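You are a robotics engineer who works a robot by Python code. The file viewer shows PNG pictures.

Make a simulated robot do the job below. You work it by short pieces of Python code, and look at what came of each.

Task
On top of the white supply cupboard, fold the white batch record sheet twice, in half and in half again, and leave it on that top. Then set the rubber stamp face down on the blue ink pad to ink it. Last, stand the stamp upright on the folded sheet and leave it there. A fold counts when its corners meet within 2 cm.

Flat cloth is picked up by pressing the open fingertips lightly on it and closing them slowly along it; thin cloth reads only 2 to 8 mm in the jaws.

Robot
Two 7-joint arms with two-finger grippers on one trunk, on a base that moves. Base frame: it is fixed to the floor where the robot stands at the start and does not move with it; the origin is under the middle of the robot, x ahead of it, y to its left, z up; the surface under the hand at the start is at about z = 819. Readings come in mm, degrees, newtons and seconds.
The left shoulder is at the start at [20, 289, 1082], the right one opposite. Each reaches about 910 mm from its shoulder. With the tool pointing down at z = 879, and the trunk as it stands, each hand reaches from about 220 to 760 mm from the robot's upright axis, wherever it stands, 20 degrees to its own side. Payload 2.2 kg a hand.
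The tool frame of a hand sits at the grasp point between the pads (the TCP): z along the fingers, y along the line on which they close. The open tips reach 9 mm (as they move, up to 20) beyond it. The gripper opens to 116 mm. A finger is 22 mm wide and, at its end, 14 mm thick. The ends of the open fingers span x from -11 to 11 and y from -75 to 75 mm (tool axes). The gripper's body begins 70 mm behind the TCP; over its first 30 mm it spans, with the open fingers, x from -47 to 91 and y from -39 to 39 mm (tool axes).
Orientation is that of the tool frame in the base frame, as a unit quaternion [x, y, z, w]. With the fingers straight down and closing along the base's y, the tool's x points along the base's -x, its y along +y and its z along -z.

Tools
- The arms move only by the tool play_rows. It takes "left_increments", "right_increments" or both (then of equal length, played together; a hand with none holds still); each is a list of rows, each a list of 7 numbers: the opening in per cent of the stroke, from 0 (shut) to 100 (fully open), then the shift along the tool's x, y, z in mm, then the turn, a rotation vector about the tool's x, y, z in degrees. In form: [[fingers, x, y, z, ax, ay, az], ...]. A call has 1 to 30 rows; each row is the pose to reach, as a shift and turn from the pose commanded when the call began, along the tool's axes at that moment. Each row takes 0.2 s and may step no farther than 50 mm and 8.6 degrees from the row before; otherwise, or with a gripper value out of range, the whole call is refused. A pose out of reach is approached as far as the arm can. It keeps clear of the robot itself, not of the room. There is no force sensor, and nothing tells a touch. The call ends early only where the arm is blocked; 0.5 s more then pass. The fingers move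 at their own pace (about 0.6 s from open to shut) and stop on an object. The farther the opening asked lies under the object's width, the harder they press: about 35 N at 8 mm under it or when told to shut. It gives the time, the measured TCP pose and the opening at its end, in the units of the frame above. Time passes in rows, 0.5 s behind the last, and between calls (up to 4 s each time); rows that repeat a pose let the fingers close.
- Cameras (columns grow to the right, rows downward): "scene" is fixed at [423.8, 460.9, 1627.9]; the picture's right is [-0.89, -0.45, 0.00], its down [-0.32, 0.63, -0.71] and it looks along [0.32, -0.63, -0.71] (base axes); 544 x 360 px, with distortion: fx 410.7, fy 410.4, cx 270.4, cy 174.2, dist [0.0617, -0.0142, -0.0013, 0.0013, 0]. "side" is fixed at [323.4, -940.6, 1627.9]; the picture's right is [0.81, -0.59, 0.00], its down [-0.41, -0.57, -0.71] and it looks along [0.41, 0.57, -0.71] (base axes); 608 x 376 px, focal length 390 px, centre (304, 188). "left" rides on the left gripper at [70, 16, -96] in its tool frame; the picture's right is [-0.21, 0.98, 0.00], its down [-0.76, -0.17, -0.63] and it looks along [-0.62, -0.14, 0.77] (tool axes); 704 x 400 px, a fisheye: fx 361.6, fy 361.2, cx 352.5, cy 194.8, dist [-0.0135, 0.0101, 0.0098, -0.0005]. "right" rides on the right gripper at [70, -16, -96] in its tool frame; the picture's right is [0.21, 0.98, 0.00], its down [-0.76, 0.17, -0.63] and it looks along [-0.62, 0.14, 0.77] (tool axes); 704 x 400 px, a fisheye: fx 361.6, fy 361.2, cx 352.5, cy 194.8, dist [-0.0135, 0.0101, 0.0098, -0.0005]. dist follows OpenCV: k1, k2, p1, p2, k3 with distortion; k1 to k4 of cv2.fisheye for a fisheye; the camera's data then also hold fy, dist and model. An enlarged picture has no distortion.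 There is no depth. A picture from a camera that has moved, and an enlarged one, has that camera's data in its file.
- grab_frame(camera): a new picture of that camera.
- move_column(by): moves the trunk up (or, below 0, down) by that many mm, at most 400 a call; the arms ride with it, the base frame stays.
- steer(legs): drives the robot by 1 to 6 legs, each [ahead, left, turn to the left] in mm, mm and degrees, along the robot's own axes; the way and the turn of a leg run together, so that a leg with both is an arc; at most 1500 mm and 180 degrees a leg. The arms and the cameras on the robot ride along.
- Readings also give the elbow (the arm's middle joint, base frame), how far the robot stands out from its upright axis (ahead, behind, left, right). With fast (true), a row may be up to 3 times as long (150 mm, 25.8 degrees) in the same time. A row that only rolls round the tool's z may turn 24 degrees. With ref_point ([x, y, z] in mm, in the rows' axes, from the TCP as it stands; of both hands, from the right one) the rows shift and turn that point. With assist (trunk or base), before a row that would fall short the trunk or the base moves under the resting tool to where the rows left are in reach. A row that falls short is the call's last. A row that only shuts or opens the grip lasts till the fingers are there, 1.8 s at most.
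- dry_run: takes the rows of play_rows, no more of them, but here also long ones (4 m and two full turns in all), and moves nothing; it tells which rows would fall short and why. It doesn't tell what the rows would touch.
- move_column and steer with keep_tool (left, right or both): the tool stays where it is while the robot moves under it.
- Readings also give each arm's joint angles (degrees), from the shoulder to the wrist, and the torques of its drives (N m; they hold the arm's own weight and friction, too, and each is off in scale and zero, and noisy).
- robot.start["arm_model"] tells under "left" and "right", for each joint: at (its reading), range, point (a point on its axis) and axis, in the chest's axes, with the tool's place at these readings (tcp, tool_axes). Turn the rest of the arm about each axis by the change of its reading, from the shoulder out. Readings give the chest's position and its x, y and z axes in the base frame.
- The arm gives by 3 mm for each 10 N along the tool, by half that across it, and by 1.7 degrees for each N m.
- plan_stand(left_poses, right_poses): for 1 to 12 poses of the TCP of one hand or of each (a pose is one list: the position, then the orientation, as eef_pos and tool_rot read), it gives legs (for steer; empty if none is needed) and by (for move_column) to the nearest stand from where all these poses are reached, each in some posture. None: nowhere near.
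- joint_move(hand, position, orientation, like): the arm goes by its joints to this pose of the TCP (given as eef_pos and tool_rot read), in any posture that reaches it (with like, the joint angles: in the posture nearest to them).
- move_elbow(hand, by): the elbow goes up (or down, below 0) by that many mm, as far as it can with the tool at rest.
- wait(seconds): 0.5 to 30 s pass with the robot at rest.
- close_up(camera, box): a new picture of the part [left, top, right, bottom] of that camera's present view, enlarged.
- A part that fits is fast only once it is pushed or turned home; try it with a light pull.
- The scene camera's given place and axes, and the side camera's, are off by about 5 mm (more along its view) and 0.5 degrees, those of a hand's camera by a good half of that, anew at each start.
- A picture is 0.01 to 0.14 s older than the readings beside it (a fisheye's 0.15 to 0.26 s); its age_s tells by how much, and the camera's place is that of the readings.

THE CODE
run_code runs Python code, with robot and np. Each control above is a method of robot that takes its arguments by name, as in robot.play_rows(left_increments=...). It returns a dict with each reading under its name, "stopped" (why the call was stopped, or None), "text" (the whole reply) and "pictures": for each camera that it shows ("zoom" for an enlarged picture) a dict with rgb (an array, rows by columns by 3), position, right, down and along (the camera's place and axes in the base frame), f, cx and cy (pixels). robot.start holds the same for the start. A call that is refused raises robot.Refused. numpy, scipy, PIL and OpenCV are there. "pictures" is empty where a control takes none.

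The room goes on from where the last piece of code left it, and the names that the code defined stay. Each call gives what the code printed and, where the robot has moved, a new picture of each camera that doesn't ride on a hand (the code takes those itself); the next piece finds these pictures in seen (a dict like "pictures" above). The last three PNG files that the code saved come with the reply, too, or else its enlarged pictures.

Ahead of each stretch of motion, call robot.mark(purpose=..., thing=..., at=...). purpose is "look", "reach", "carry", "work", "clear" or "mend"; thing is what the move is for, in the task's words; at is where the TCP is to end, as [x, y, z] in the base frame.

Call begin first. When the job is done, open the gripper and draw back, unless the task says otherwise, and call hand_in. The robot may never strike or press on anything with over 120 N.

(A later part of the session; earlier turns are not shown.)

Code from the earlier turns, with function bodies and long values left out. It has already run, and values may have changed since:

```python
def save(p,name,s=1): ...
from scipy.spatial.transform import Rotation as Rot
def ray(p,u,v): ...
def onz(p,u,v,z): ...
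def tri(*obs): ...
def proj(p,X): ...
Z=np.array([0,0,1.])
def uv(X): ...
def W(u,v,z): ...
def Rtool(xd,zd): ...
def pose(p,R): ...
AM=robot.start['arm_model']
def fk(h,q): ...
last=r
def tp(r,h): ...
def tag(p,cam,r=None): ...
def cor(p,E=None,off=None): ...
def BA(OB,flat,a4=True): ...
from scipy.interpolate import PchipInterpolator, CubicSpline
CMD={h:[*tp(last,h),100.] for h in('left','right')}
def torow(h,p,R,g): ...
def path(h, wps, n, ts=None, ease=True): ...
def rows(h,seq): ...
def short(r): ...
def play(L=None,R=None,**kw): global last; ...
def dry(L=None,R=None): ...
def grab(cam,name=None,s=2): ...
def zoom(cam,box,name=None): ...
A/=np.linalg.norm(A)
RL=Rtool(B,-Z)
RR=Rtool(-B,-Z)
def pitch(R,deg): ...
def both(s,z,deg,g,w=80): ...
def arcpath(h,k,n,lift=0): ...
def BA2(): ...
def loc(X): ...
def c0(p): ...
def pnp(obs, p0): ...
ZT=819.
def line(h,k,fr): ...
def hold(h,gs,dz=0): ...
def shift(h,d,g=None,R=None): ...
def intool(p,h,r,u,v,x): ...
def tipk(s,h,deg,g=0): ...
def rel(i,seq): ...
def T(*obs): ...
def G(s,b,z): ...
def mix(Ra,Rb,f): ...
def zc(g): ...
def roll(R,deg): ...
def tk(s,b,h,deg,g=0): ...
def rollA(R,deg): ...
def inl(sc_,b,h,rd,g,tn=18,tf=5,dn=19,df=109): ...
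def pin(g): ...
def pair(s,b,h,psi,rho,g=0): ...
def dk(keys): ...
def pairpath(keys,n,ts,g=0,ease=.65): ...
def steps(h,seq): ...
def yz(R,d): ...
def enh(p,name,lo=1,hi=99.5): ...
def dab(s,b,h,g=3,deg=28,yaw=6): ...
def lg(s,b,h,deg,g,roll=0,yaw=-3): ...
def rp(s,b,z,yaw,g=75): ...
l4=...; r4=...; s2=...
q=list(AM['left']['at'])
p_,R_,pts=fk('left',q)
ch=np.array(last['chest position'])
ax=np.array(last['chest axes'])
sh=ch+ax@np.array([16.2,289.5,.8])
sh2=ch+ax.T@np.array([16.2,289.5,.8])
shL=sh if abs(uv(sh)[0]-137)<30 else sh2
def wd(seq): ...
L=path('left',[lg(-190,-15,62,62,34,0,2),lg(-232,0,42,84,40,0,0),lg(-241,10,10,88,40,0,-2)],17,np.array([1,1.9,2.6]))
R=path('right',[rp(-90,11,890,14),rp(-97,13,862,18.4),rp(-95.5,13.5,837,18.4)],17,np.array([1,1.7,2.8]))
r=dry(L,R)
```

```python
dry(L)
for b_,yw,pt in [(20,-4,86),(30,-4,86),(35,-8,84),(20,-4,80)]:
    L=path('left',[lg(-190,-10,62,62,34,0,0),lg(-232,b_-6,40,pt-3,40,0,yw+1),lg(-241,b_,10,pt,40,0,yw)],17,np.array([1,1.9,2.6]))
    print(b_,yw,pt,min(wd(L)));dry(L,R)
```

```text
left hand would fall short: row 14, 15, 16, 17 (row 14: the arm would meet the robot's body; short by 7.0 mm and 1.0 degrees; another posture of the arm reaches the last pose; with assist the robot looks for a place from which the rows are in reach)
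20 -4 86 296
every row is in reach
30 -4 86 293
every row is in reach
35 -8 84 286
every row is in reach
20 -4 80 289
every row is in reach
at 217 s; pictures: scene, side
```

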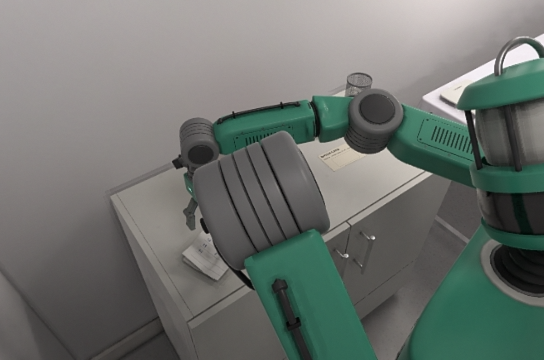

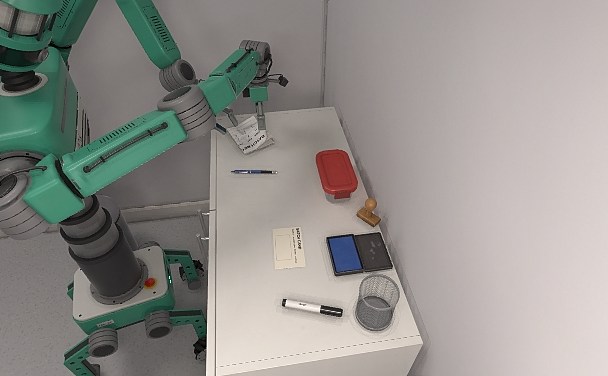

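```python
L=path('left',[lg(-190,-5,64,60,34,0,0),lg(-233,22,42,79,40,0,-3),lg(-240,28,10,82,40,0,-4)],17,np.array([1,1.9,2.6]))
print([ (loc(p+R_.apply([0,-(g*1.15/2+14),20]))-[0,0,819])[[0,2]].round().tolist() for p,R_,g in L[5:]])
r=dry(L,R)
if 'every row' in r['text']:
    robot.mark(purpose='mend',thing='batch record sheet',at=[float(x) for x in L[-1][0]])
    play(L,R)
    l4=grab('left','a.png');r4=grab('right','b.png');s2=zoom('side',[190,100,300,175],'c.png')
```

```text
[[-201.0, 39.0], [-206.0, 34.0], [-213.0, 29.0], [-223.0, 23.0], [-232.0, 16.0], [-238.0, 9.0], [-240.0, 2.0], [-242.0, -5.0], [-243.0, -12.0], [-244.0, -18.0], [-244.0, -23.0], [-244.0, -27.0]]
every row is in reach
left [650.   92.6 834.1] err [-0.23 -0.9   2.46] rot err [-0.22  0.06  0.36] gap 45.1 q [106.5, -12.0, 19.8, 138.9, 7.8, 115.8, -101.4] tq [18.86, 2.82, 3.19, 2.63, -0.26, 1.34, 0.08]
right [794.   16.9 839.9] err [-0.5   1.46  2.9 ] rot err [0.12 0.11 0.01] gap 85.2 q [95.4, -11.7, 72.6, 51.5, -74.2, -78.9, -129.3] tq [29.8, 2.52, 6.13, -2.66, -0.19, 0.06, -0.06]
stopped None clock 220.6 chest [232.2, 70.1, 1080.7]
at 221 s; pictures: scene, side, a.png, b.png, c.png
```

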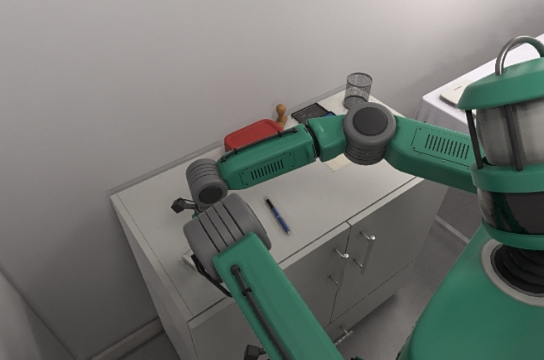

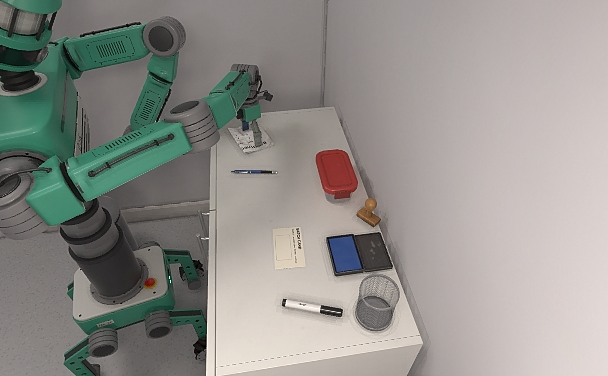

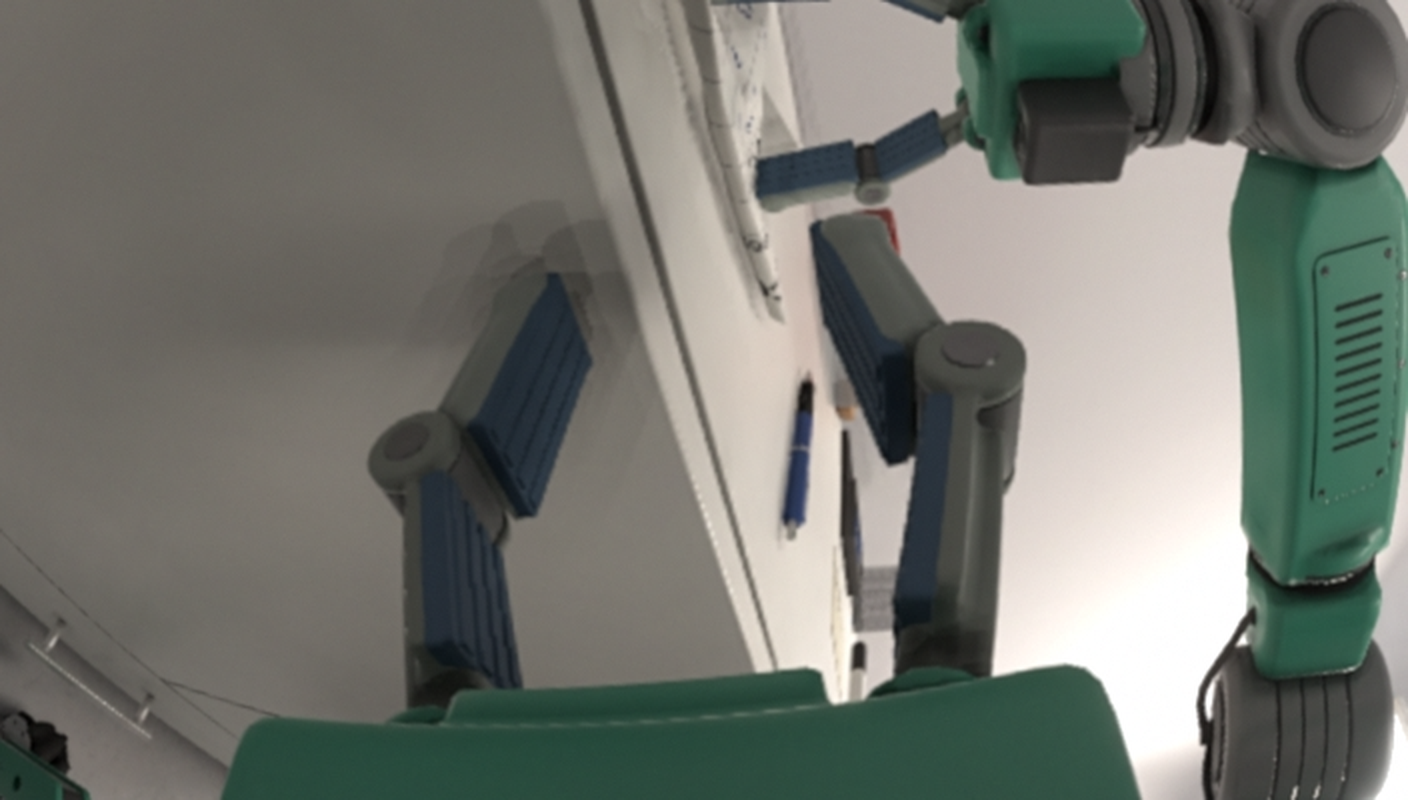

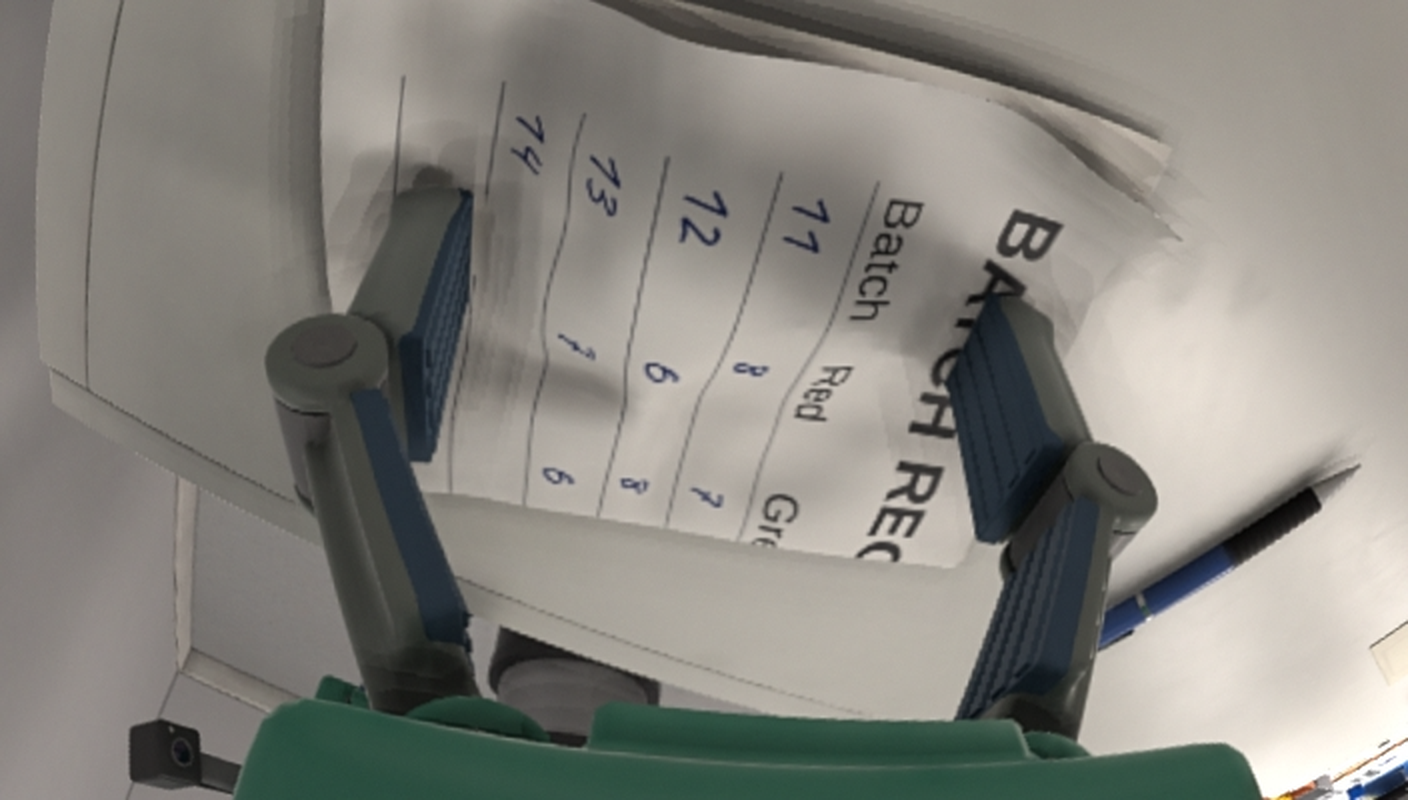

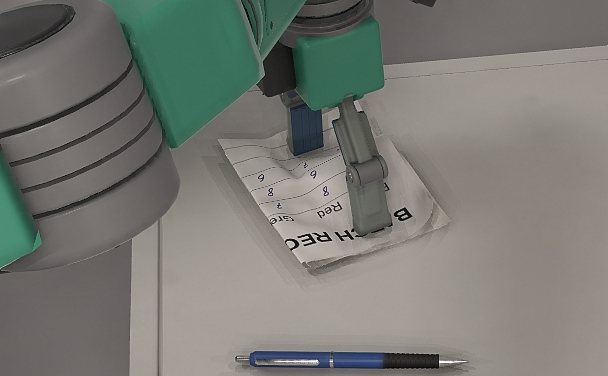

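```python
R=path('right',[rp(-125,17,836.2,9),rp(-170,22,836.2,-1),rp(-216,24,836.2,-4)],14,np.array([1,2.2,3.3]))
r=dry(None,R)
if 'every row' in r['text']:
    robot.mark(purpose='mend',thing='batch record sheet',at=[float(x) for x in R[-1][0]])
    play(None,R)
    l4=grab('left','a.png');r4=grab('right','b.png');s2=zoom('side',[180,100,290,175],'c.png')
```

```text
every row is in reach
left [649.9  92.5 834. ] err [-0.33 -1.    2.36] rot err [-0.08  0.15  0.35] gap 45.1 q [106.7, -11.9, 19.8, 139.0, 7.8, 115.6, -101.4] tq [19.31, 4.18, 3.71, 3.23, -0.23, 1.21, 0.05]
right [687.9  71.7 839.4] err [ 0.33 -0.27  3.2 ] rot err [ 0.12 -0.5   0.06] gap 85.2 q [101.6, -9.2, 70.9, 78.2, -74.3, -72.0, -84.6] tq [25.11, 2.93, 8.29, -2.99, -0.05, 0.07, 0.0]
stopped None clock 223.8 chest [231.2, 70.8, 1079.8]
at 224 s; pictures: scene, side, a.png, b.png, c.png
```

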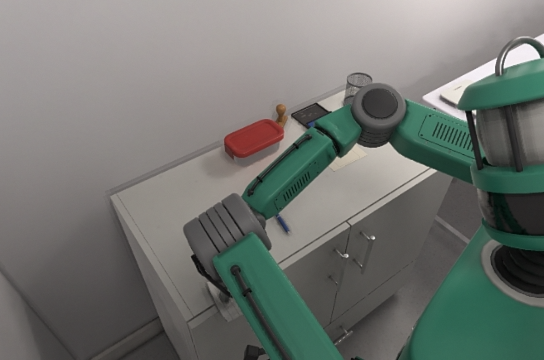

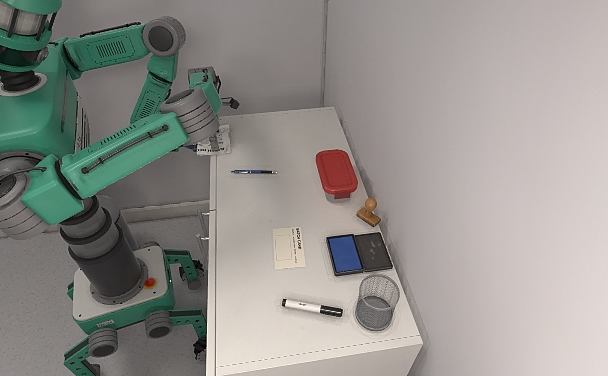

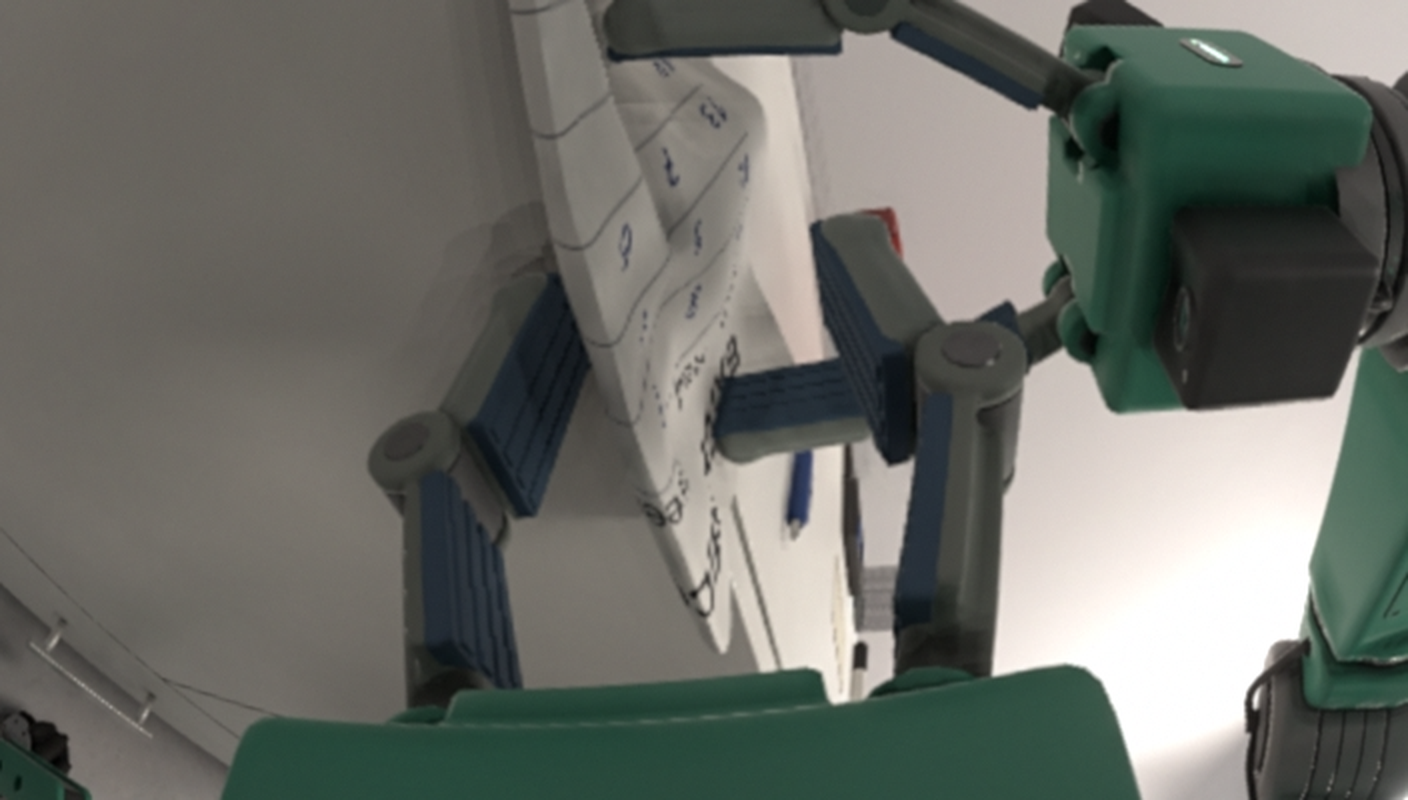

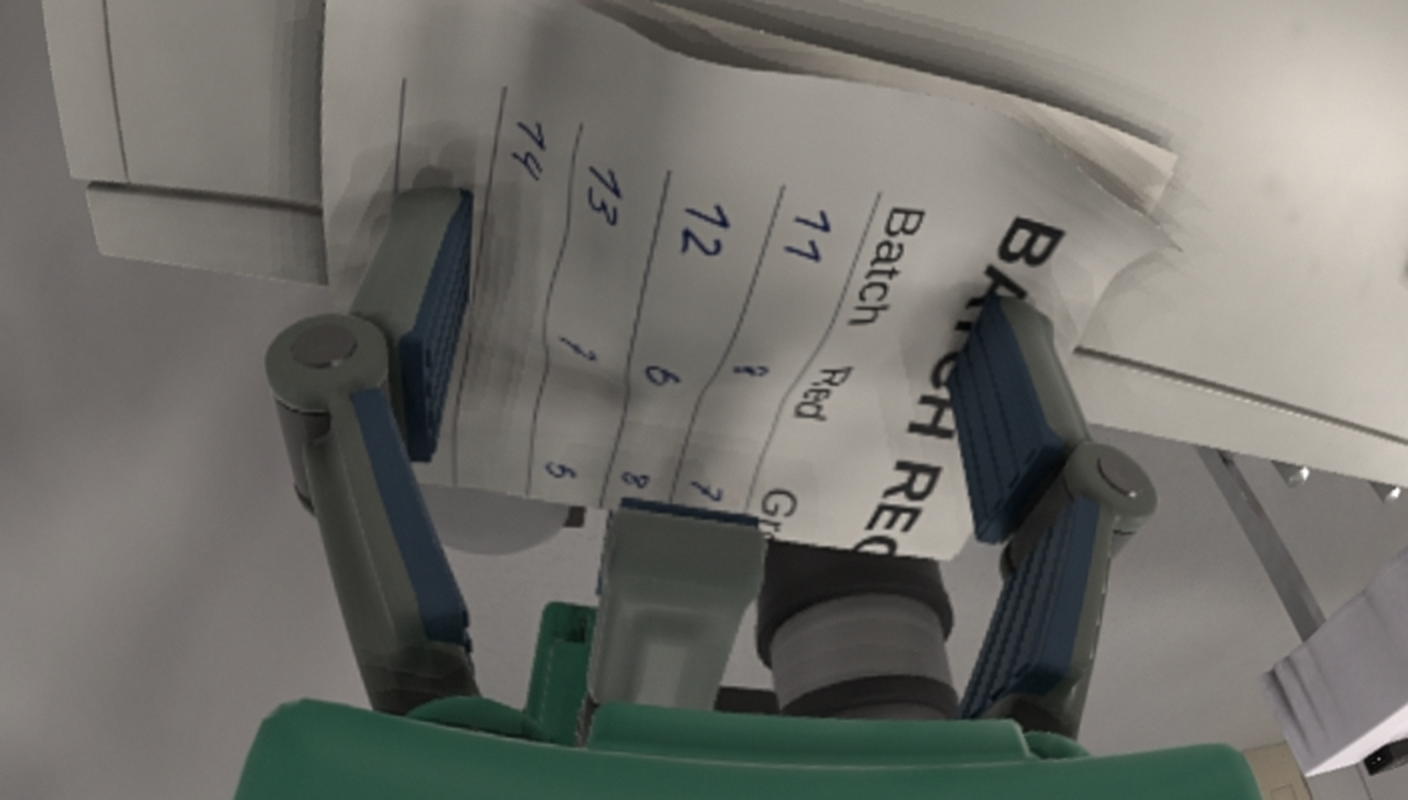

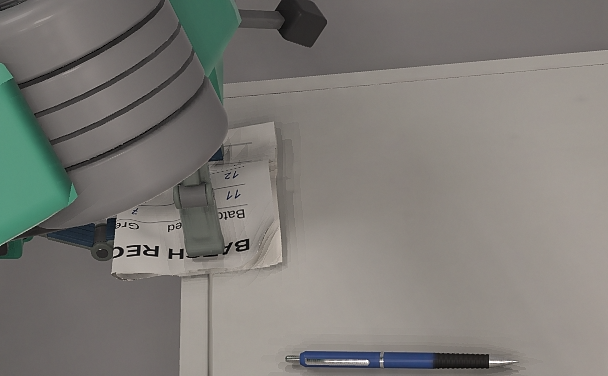

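```python
L=[lg(-239,28,7,81,30,0,-4),lg(-238,28,4,80,18,0,-4),lg(-237,28,2,80,6,0,-4),lg(-237,28,1.5,80,0,0,-4)]
r=dry(L)
if 'every row' in r['text']:
    play(L)
    l4=grab('left','a.png')
    print(last['left_finger_gap'])
Rw=yz(pitch(RR,10),8)
R=path('right',[rp(-212,22,885,-4),(G(-170,-70,935),mix(CMD['right'][1],Rw,.5),70),(G(-90,-190,940),Rw,60)],19,np.array([.8,2,3.3]))
print(steps('right',R));r=dry(None,R)
if 'every row' in r['text'] and 0.5<last['left_finger_gap']<6:
    robot.mark(purpose='clear',thing='batch record sheet',at=[float(x) for x in R[-1][0]])
    play(None,R)
    r4=grab('right','b.png');s2=zoom('side',[180,100,290,175],'c.png')
```

```text
every row is in reach
left [652.1  91.8 825.4] err [-0.99 -0.48  1.6 ] rot err [-0.3   0.16 -0.09] gap 2.2 q [106.9, -11.8, 19.4, 138.5, 7.4, 112.9, -101.4] tq [18.87, 3.47, 2.92, 2.77, -0.21, 1.21, 0.0]
right [687.8  72.  839.4] err [0.23 0.03 3.2 ] rot err [ 0.25 -0.41  0.06] gap 85.1 q [101.6, -9.3, 70.9, 78.1, -74.2, -72.0, -84.7] tq [25.58, 3.53, 8.27, -2.88, -0.14, 0.03, -0.07]
stopped None clock 225.6 chest [231.1, 70.9, 1079.8]
2.2
(np.float64(26.5), np.float64(7.5))
every row is in reach
left [652.   90.5 826. ] err [-1.09 -1.78  2.2 ] rot err [-0.21  0.02 -0.1 ] gap 2.2 q [106.8, -11.8, 19.4, 138.4, 7.4, 113.0, -101.3] tq [19.16, 3.43, 3.24, 2.52, -0.18, 1.37, 0.09]
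right [ 721.3 -173.4  942.1] err [0.86 0.78 2.1 ] rot err [ 0.22 -0.09  0.14] gap 68.4 q [118.9, 21.1, 62.1, 96.6, -73.8, -68.0, -21.6] tq [27.1, 1.31, 8.67, -4.74, -0.3, 0.09, -0.02]
stopped None clock 232.7 chest [232.0, 68.6, 1081.3]
at 234 s; pictures: scene, side, a.png, b.png, c.png
```

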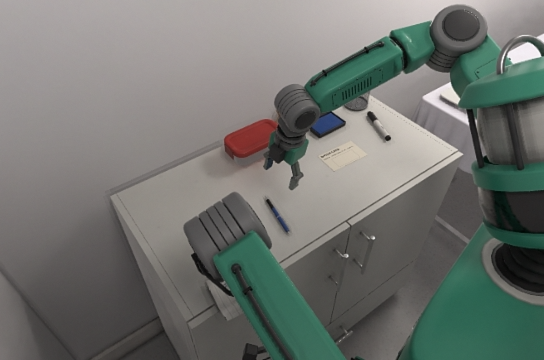

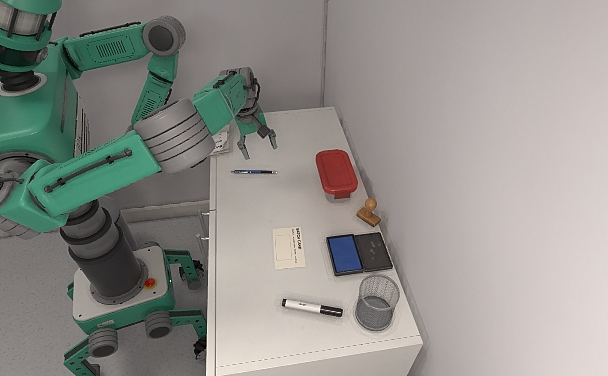

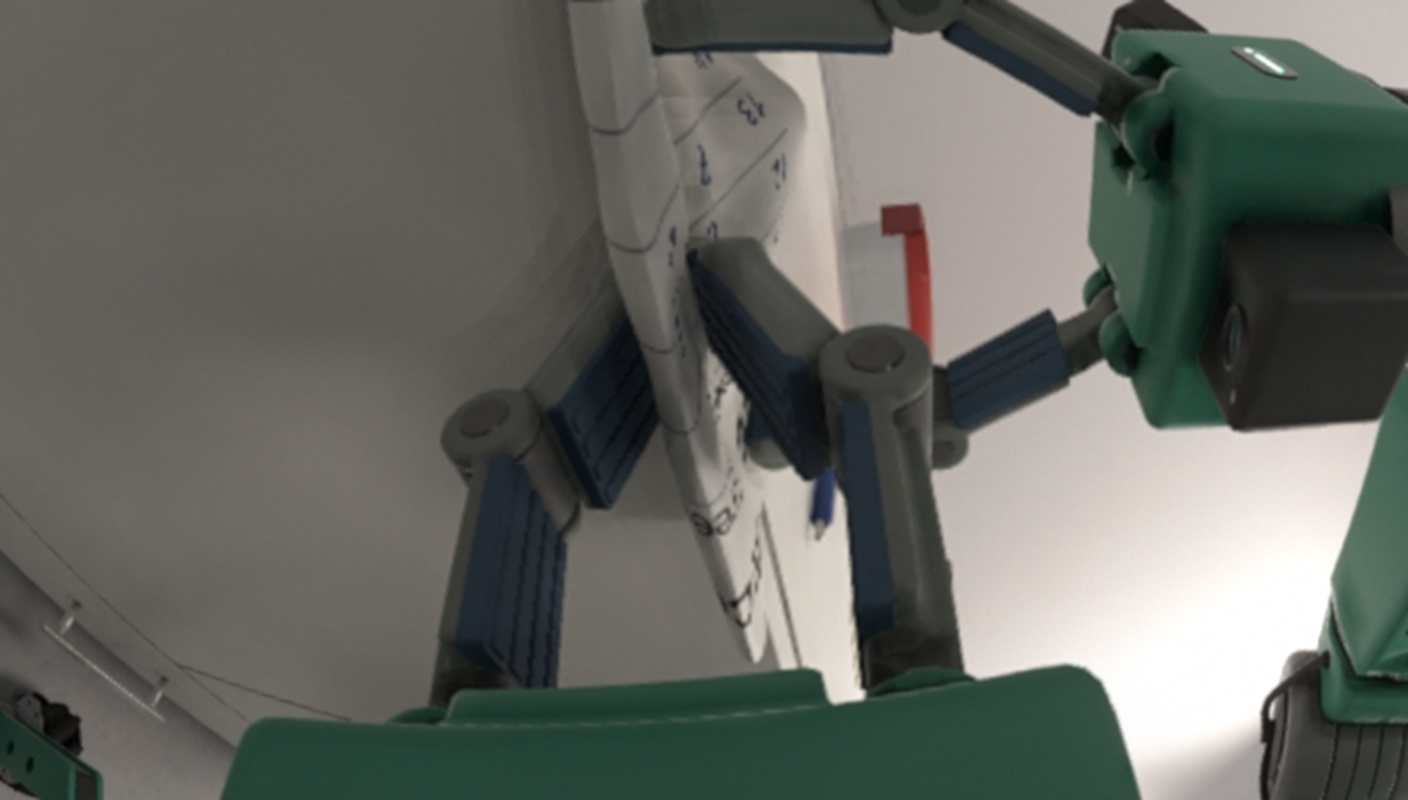

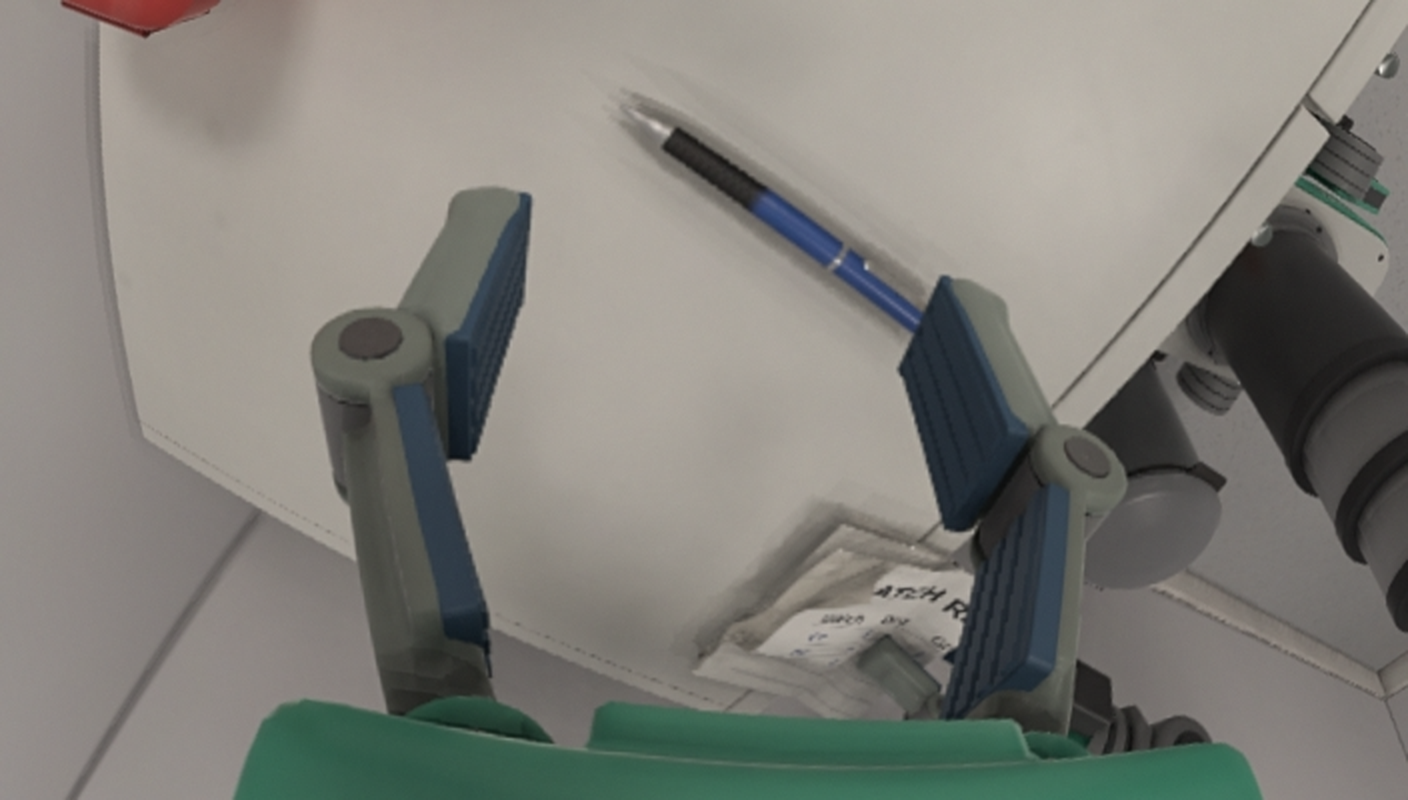

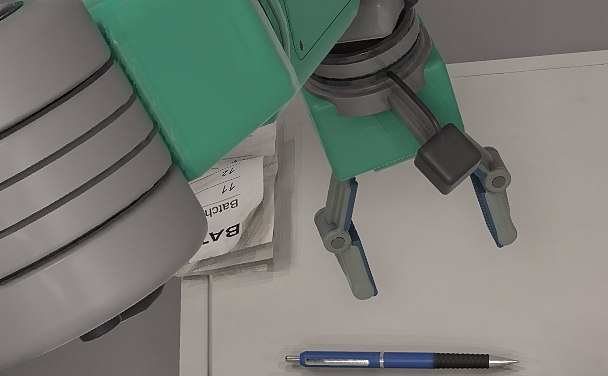

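```python
def keypath(fn,keys,n,ts,ease=.5):
    K=np.array(keys,float);ts=np.array(ts,float)/ts[-1]
    s=np.arange(1,n+1)/n;s=(1-ease)*s+ease*(3*s**2-2*s**3)
    return [fn(*v) for v in PchipInterpolator(ts,K)(np.clip(s,0,1))]
keys=[(-237,28,1.5,80,0,0,-4),(-233,28,35,81,0,4,-4),(-195,28,88,84,0,36,-4),(-155,27,106,87,0,90,-4),(-115,25,102,90,0,146,-4),(-90,24,88,92,0,180,-4)]
L=keypath(lg,keys,30,[0,.1,.27,.53,.8,1],ease=.12)
print(steps('left',L))
def lowest(seq):
    out=[]
    for p,R_,g in seq:
        pts=[loc(p+R_.apply(x)) for x in [(91,34,-80),(91,-2,-80),(91,34,-115),(91,-2,-115),(-47,39,-70),(-47,-39,-70),(30,39,-70),(30,-39,-70),(11,33,-23),(11,-33,-23),(-11,33,-23),(-11,-33,-23)]]
        hs=[q[2]-819 for q in pts if q[0]>-236];out.append(int(min(hs)) if hs else None)
    return out
print(lowest(L))
r=dry(L)
if 'every row' in r['text'] and steps('left',L)[1]<8.6:
    robot.mark(purpose='mend',thing='batch record sheet',at=[float(x) for x in lg(-125,24,16,55,0,180,-4)[0]])
    play(L)
    l4=grab('left','a.png');r4=grab('right','b.png');s2=zoom('side',[200,85,310,175],'c.png')
```

```text
(np.float64(14.6), np.float64(7.6))
[None, None, None, None, None, None, None, 111, 112, 67, 72, 78, 83, 88, 93, 96, 91, 69, 64, 11, 13, 16, 19, 24, 29, 33, 38, 41, 45, 45]
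left hand would fall short: row 30 (row 30: the arm would meet the robot's body; short by 1.0 mm and 103.0 degrees; another posture of the arm reaches the last pose; with assist the robot looks for a place from which the rows are in reach)
at 239 s; pictures: scene, side
```

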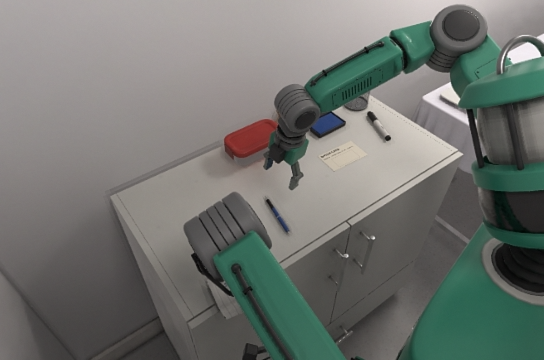

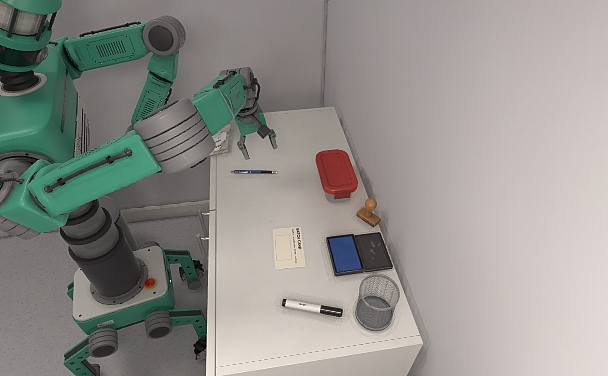

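```python
def rows(h,seq):
    out=[];prev=np.zeros(3)
    for s in seq:
        r=torow(h,*s);v=np.array(r[4:]);n=np.linalg.norm(v)
        if n>1e-6:
            w=v*(n-360)/n
            if np.linalg.norm(w-prev)<np.linalg.norm(v-prev): v=w
        prev=v;out.append(r[:4]+[float(x) for x in v])
    return out
keys=[(-237,28,1.5,80,0,0,-4),(-233,28,35,81,0,4,-4),(-198,28,90,84,0,36,-4),(-162,27,112,86,0,90,-4),(-122,25,108,89,0,146,-4),(-90,24,88,92,0,180,-4)]
L=keypath(lg,keys,30,[0,.1,.27,.53,.8,1],ease=.12)
print(steps('left',L),lowest(L),rows('left',L)[-2:])
r=dry(L)
if 'every row' in r['text'] and steps('left',L)[1]<8.6:
    robot.mark(purpose='mend',thing='batch record sheet',at=[float(x) for x in lg(-125,24,16,55,0,180,-4)[0]])
    play(L)
    l4=grab('left','a.png');r4=grab('right','b.png');s2=zoom('side',[200,85,310,175],'c.png')
```

```text
(np.float64(14.5), np.float64(7.6)) [None, None, None, None, None, None, None, None, 115, 70, 77, 83, 89, 95, 100, 103, 98, 94, 72, 68, 65, 24, 27, 32, 36, 39, 42, 45, 47, 45] [[0.0, 6.045888425359709, 110.02665277363795, 124.54173540861684, -0.7140540119020021, -17.58604233407961, -174.48776062154334], [0.0, 6.2639454393471325, 106.7481022249513, 130.08351027338608, 1.998401444325281e-14, -18.815123388177607, -179.01394116628921]]
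every row is in reach
left [785.4  31.4 907.9] err [-1.32 -0.16  1.56] rot err [-0.01  0.18  0.1 ] gap 2.4 q [79.2, 33.7, 70.1, 121.8, -26.9, 81.7, 16.9] tq [22.18, 0.65, 11.76, 2.73, -0.97, 0.44, 0.12]
right [ 719.8 -171.7  942.4] err [-0.64  2.48  2.4 ] rot err [ 0.22 -0.09  0.14] gap 68.2 q [119.1, 21.2, 62.2, 96.8, -73.7, -68.1, -21.6] tq [27.82, 1.65, 8.56, -5.26, -0.23, 0.03, -0.09]
stopped None clock 249.7 chest [232.0, 70.3, 1080.5]
at 252 s; pictures: scene, side, a.png, b.png, c.png
```

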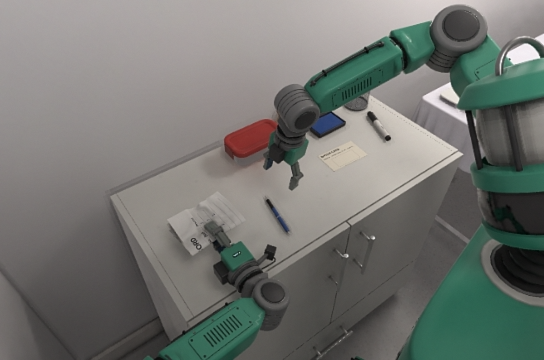

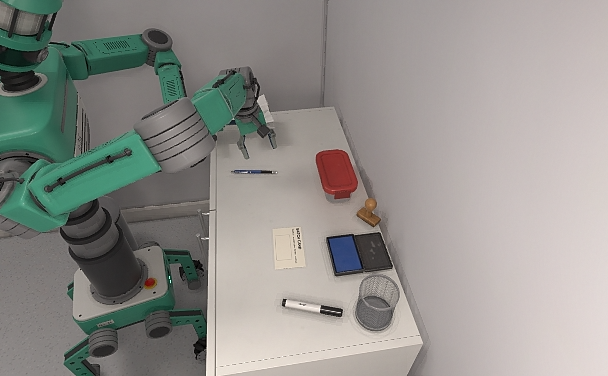

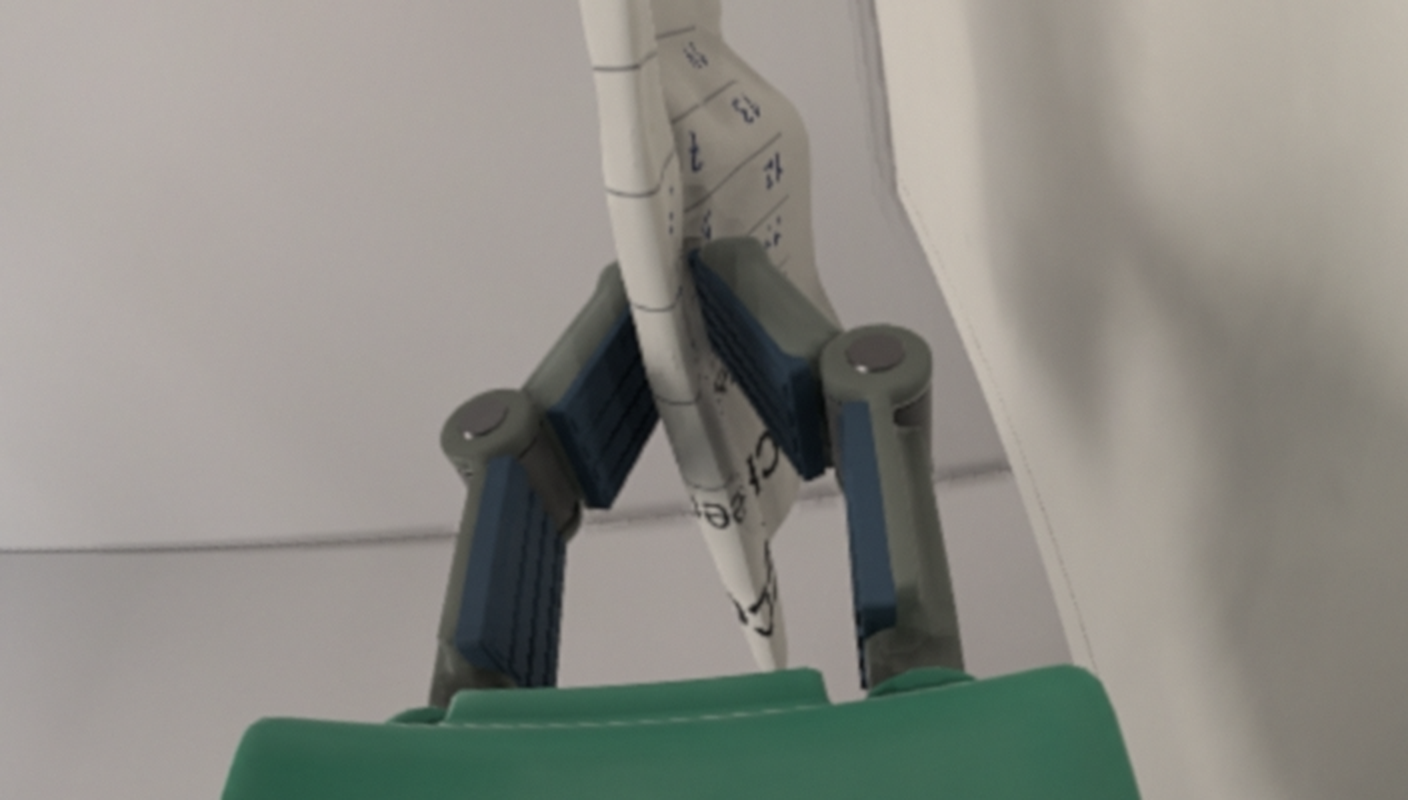

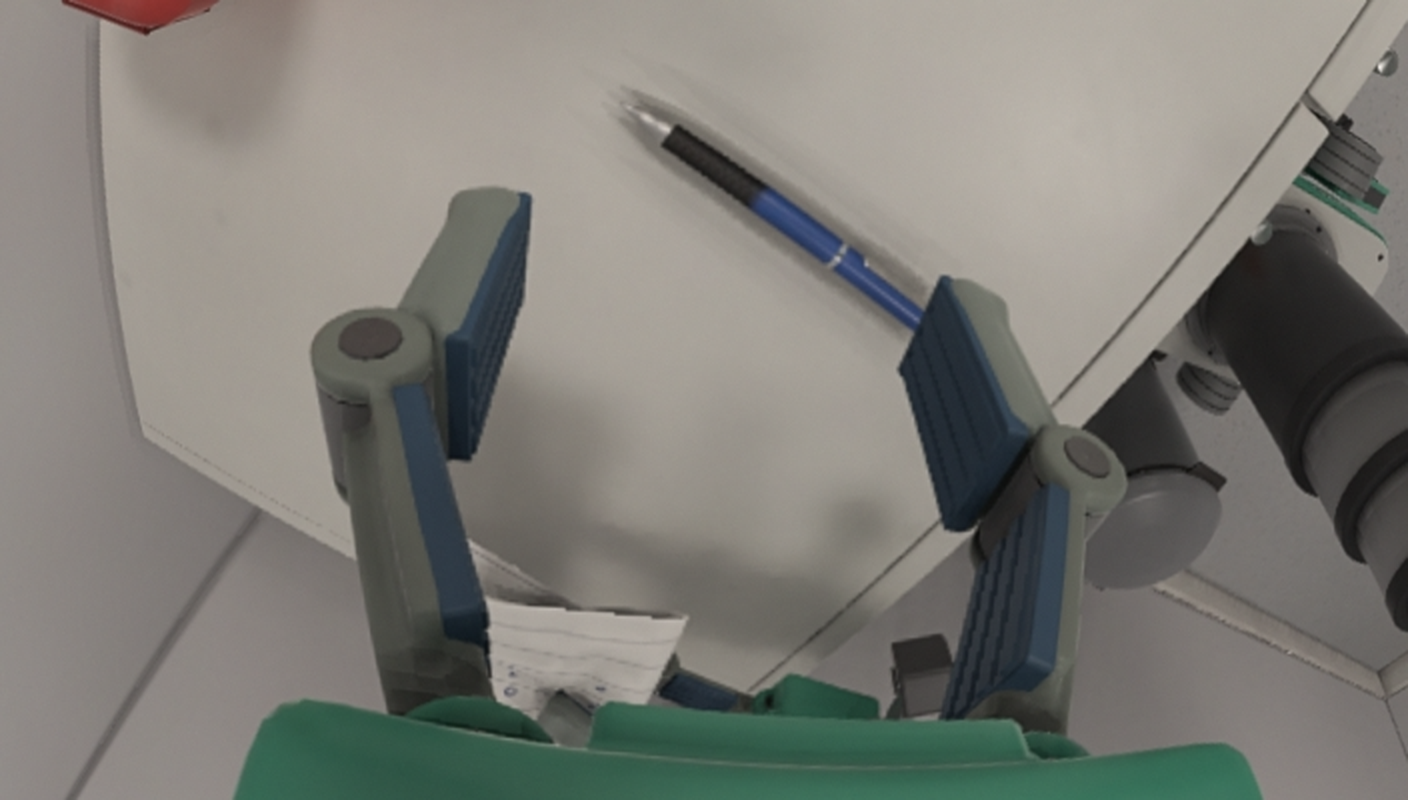

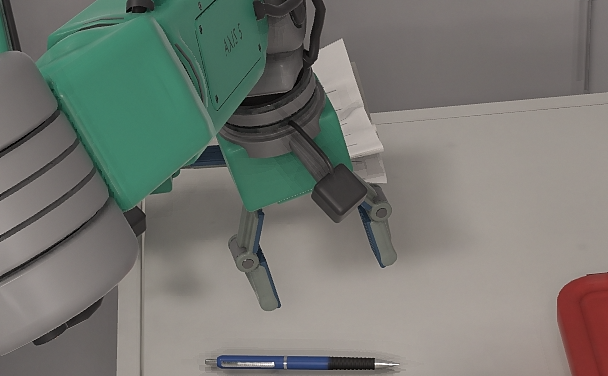

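```python
c1=zoom('scene',[155,180,265,265],'a.png');la=zoom('left',[340,130,480,300],'b.png');print(last['left_elbow'],uv(last['left_elbow']))
```

```text
[665.1, 438.4, 1012.9] [ 412.76  681.31 1012.9 ]
at 257 s; pictures: a.png, b.png
```

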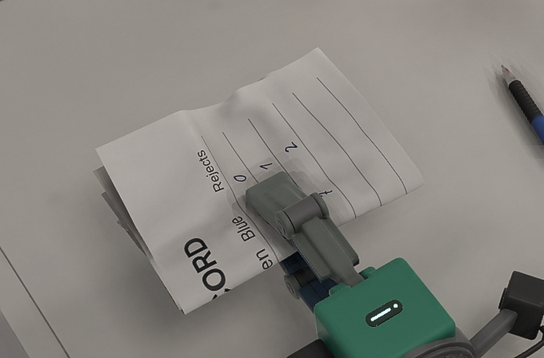

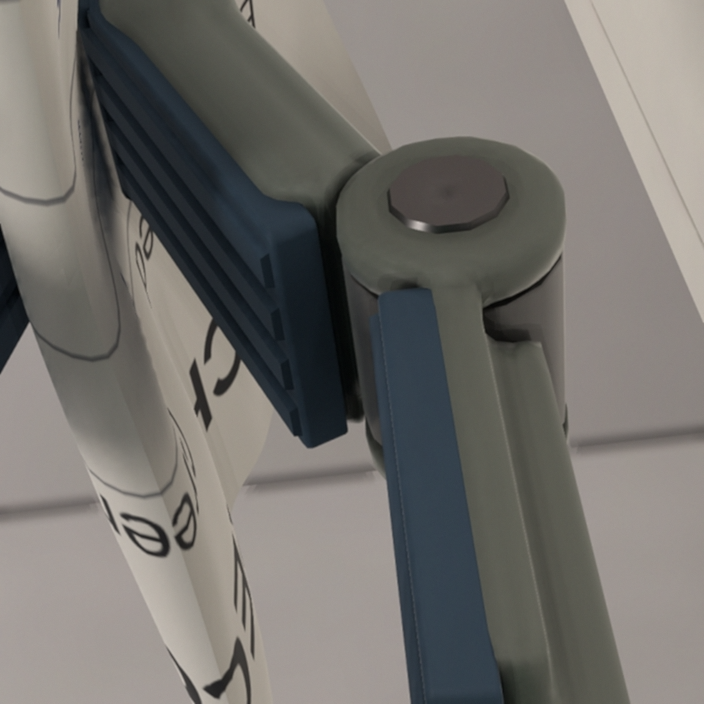

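```python
keys=[(-90,24,88,92,0,180,-4),(-50,45,74,88,0,180,-4),(-58,42,58,86,0,180,-4),(-92,30,42,80,0,180,-4),(-119,21,28,68,0,180,-4),(-135,17,16,55,0,180,-4)]
L=keypath(lg,keys,20,[0,1,1.5,2.5,3.5,4.5],ease=.4)
print(steps('left',L),lowest(L))
r=dry(L)
if 'every row' in r['text']:
    play(L);print(uv(last['left_elbow']))
    l4=grab('left','a.png');r4=grab('right','b.png');c1=zoom('scene',[160,210,260,295],'c.png')
```

```text
(np.float64(12.0), np.float64(3.4)) [46, 45, 44, 41, 38, 33, 26, 22, 20, 18, 16, 14, 13, 13, 13, 12, 12, 12, 12, 13]
every row is in reach
left [745.2  41.9 847.7] err [-0.39  0.84  1.8 ] rot err [-0.15 -0.03 -0.1 ] gap 1.7 q [85.9, 33.8, 73.5, 126.9, 18.8, 76.9, 6.8] tq [20.95, 1.22, 10.48, 1.26, -0.89, 0.19, 0.03]
right [ 719.8 -171.9  942.5] err [-0.64  2.28  2.5 ] rot err [ 0.22 -0.09  0.14] gap 68.2 q [119.0, 21.2, 62.2, 96.8, -73.8, -68.0, -21.6] tq [27.26, 1.75, 9.01, -4.72, -0.29, 0.02, 0.01]
stopped None clock 266.7 chest [232.2, 69.7, 1081.8]
[ 417.56  681.93 1051.  ]
at 269 s; pictures: scene, side, a.png, b.png, c.png
```

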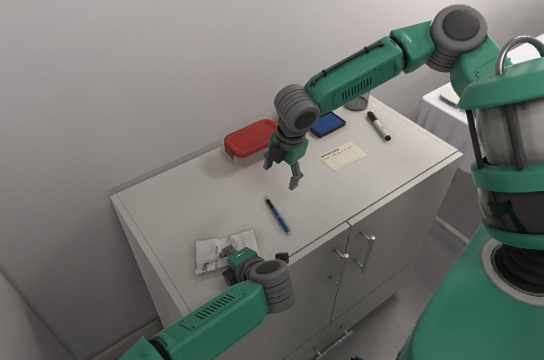

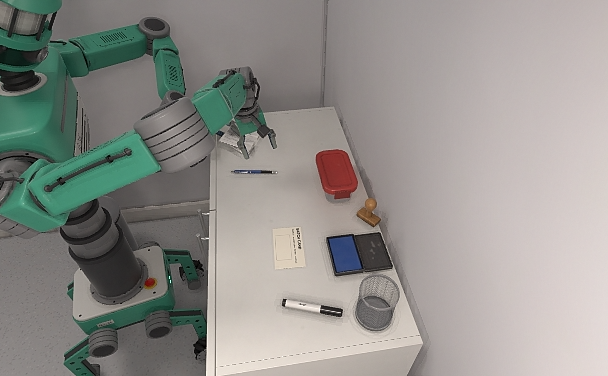

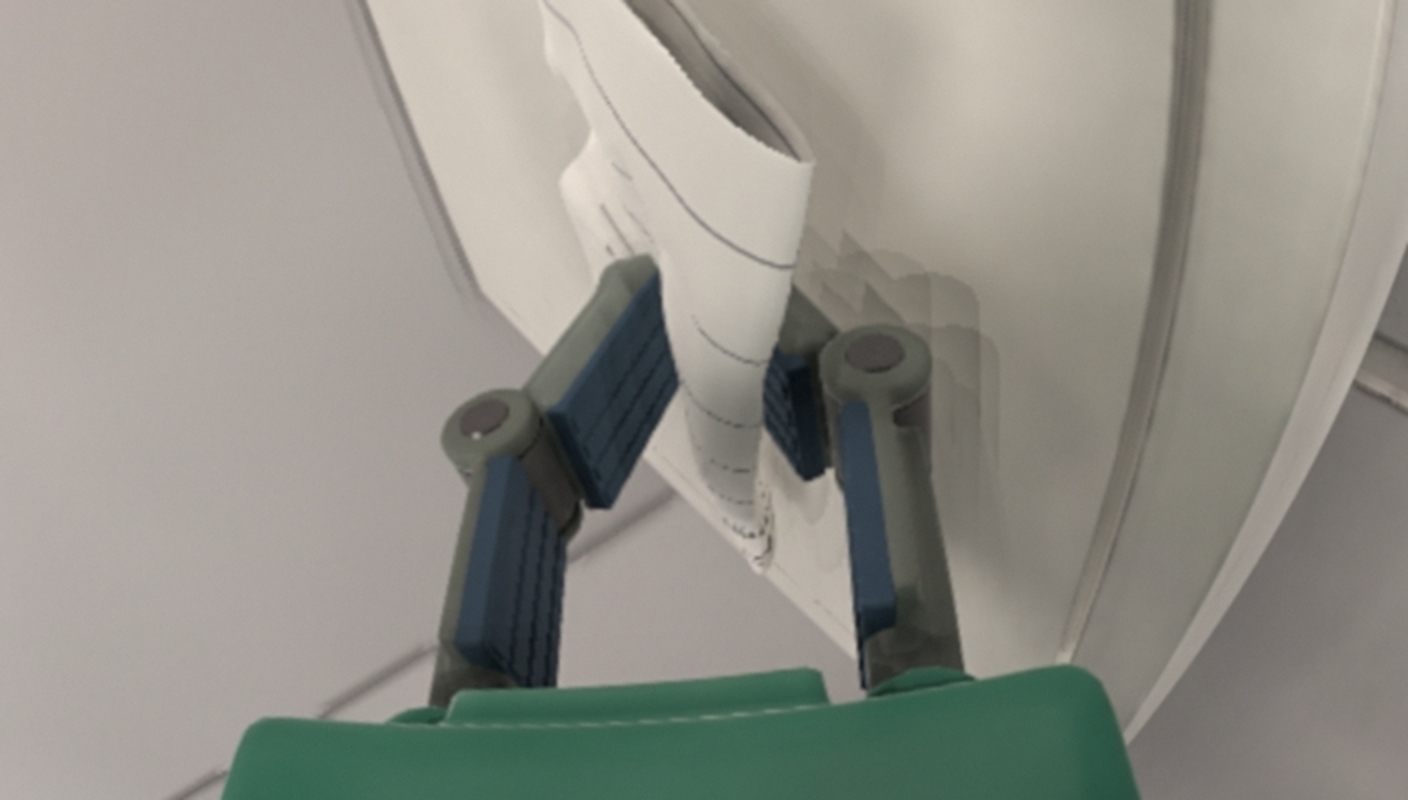

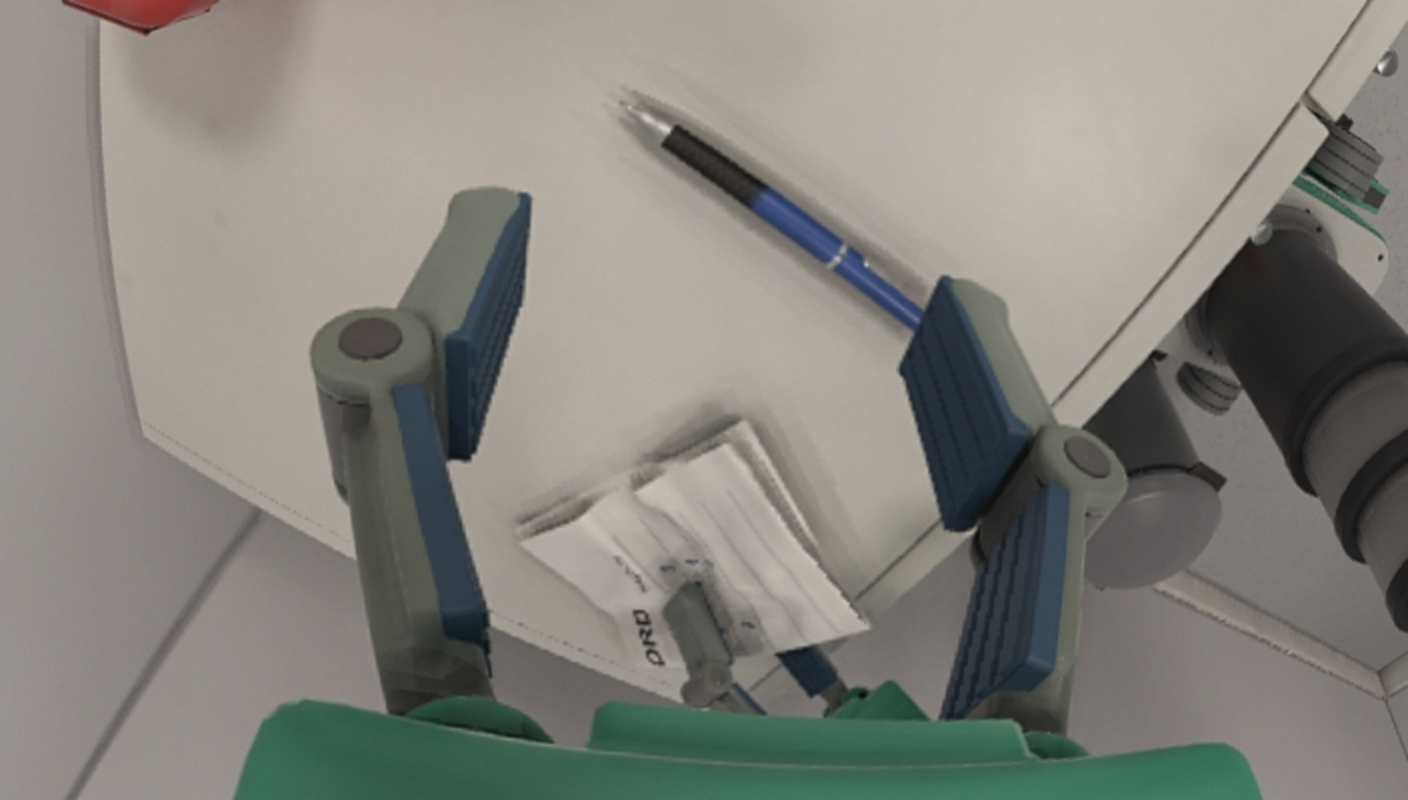

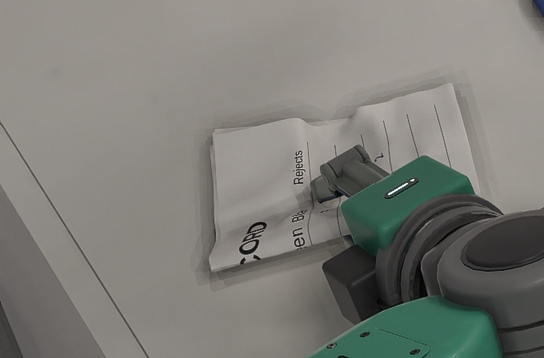

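```python
ra=zoom('right',[240,230,330,320],'a.png');rb=zoom('right',[320,190,440,330],'b.png');c1=zoom('scene',[180,225,230,282],'c.png')
```

```text
at 275 s; pictures: a.png, b.png, c.png
```

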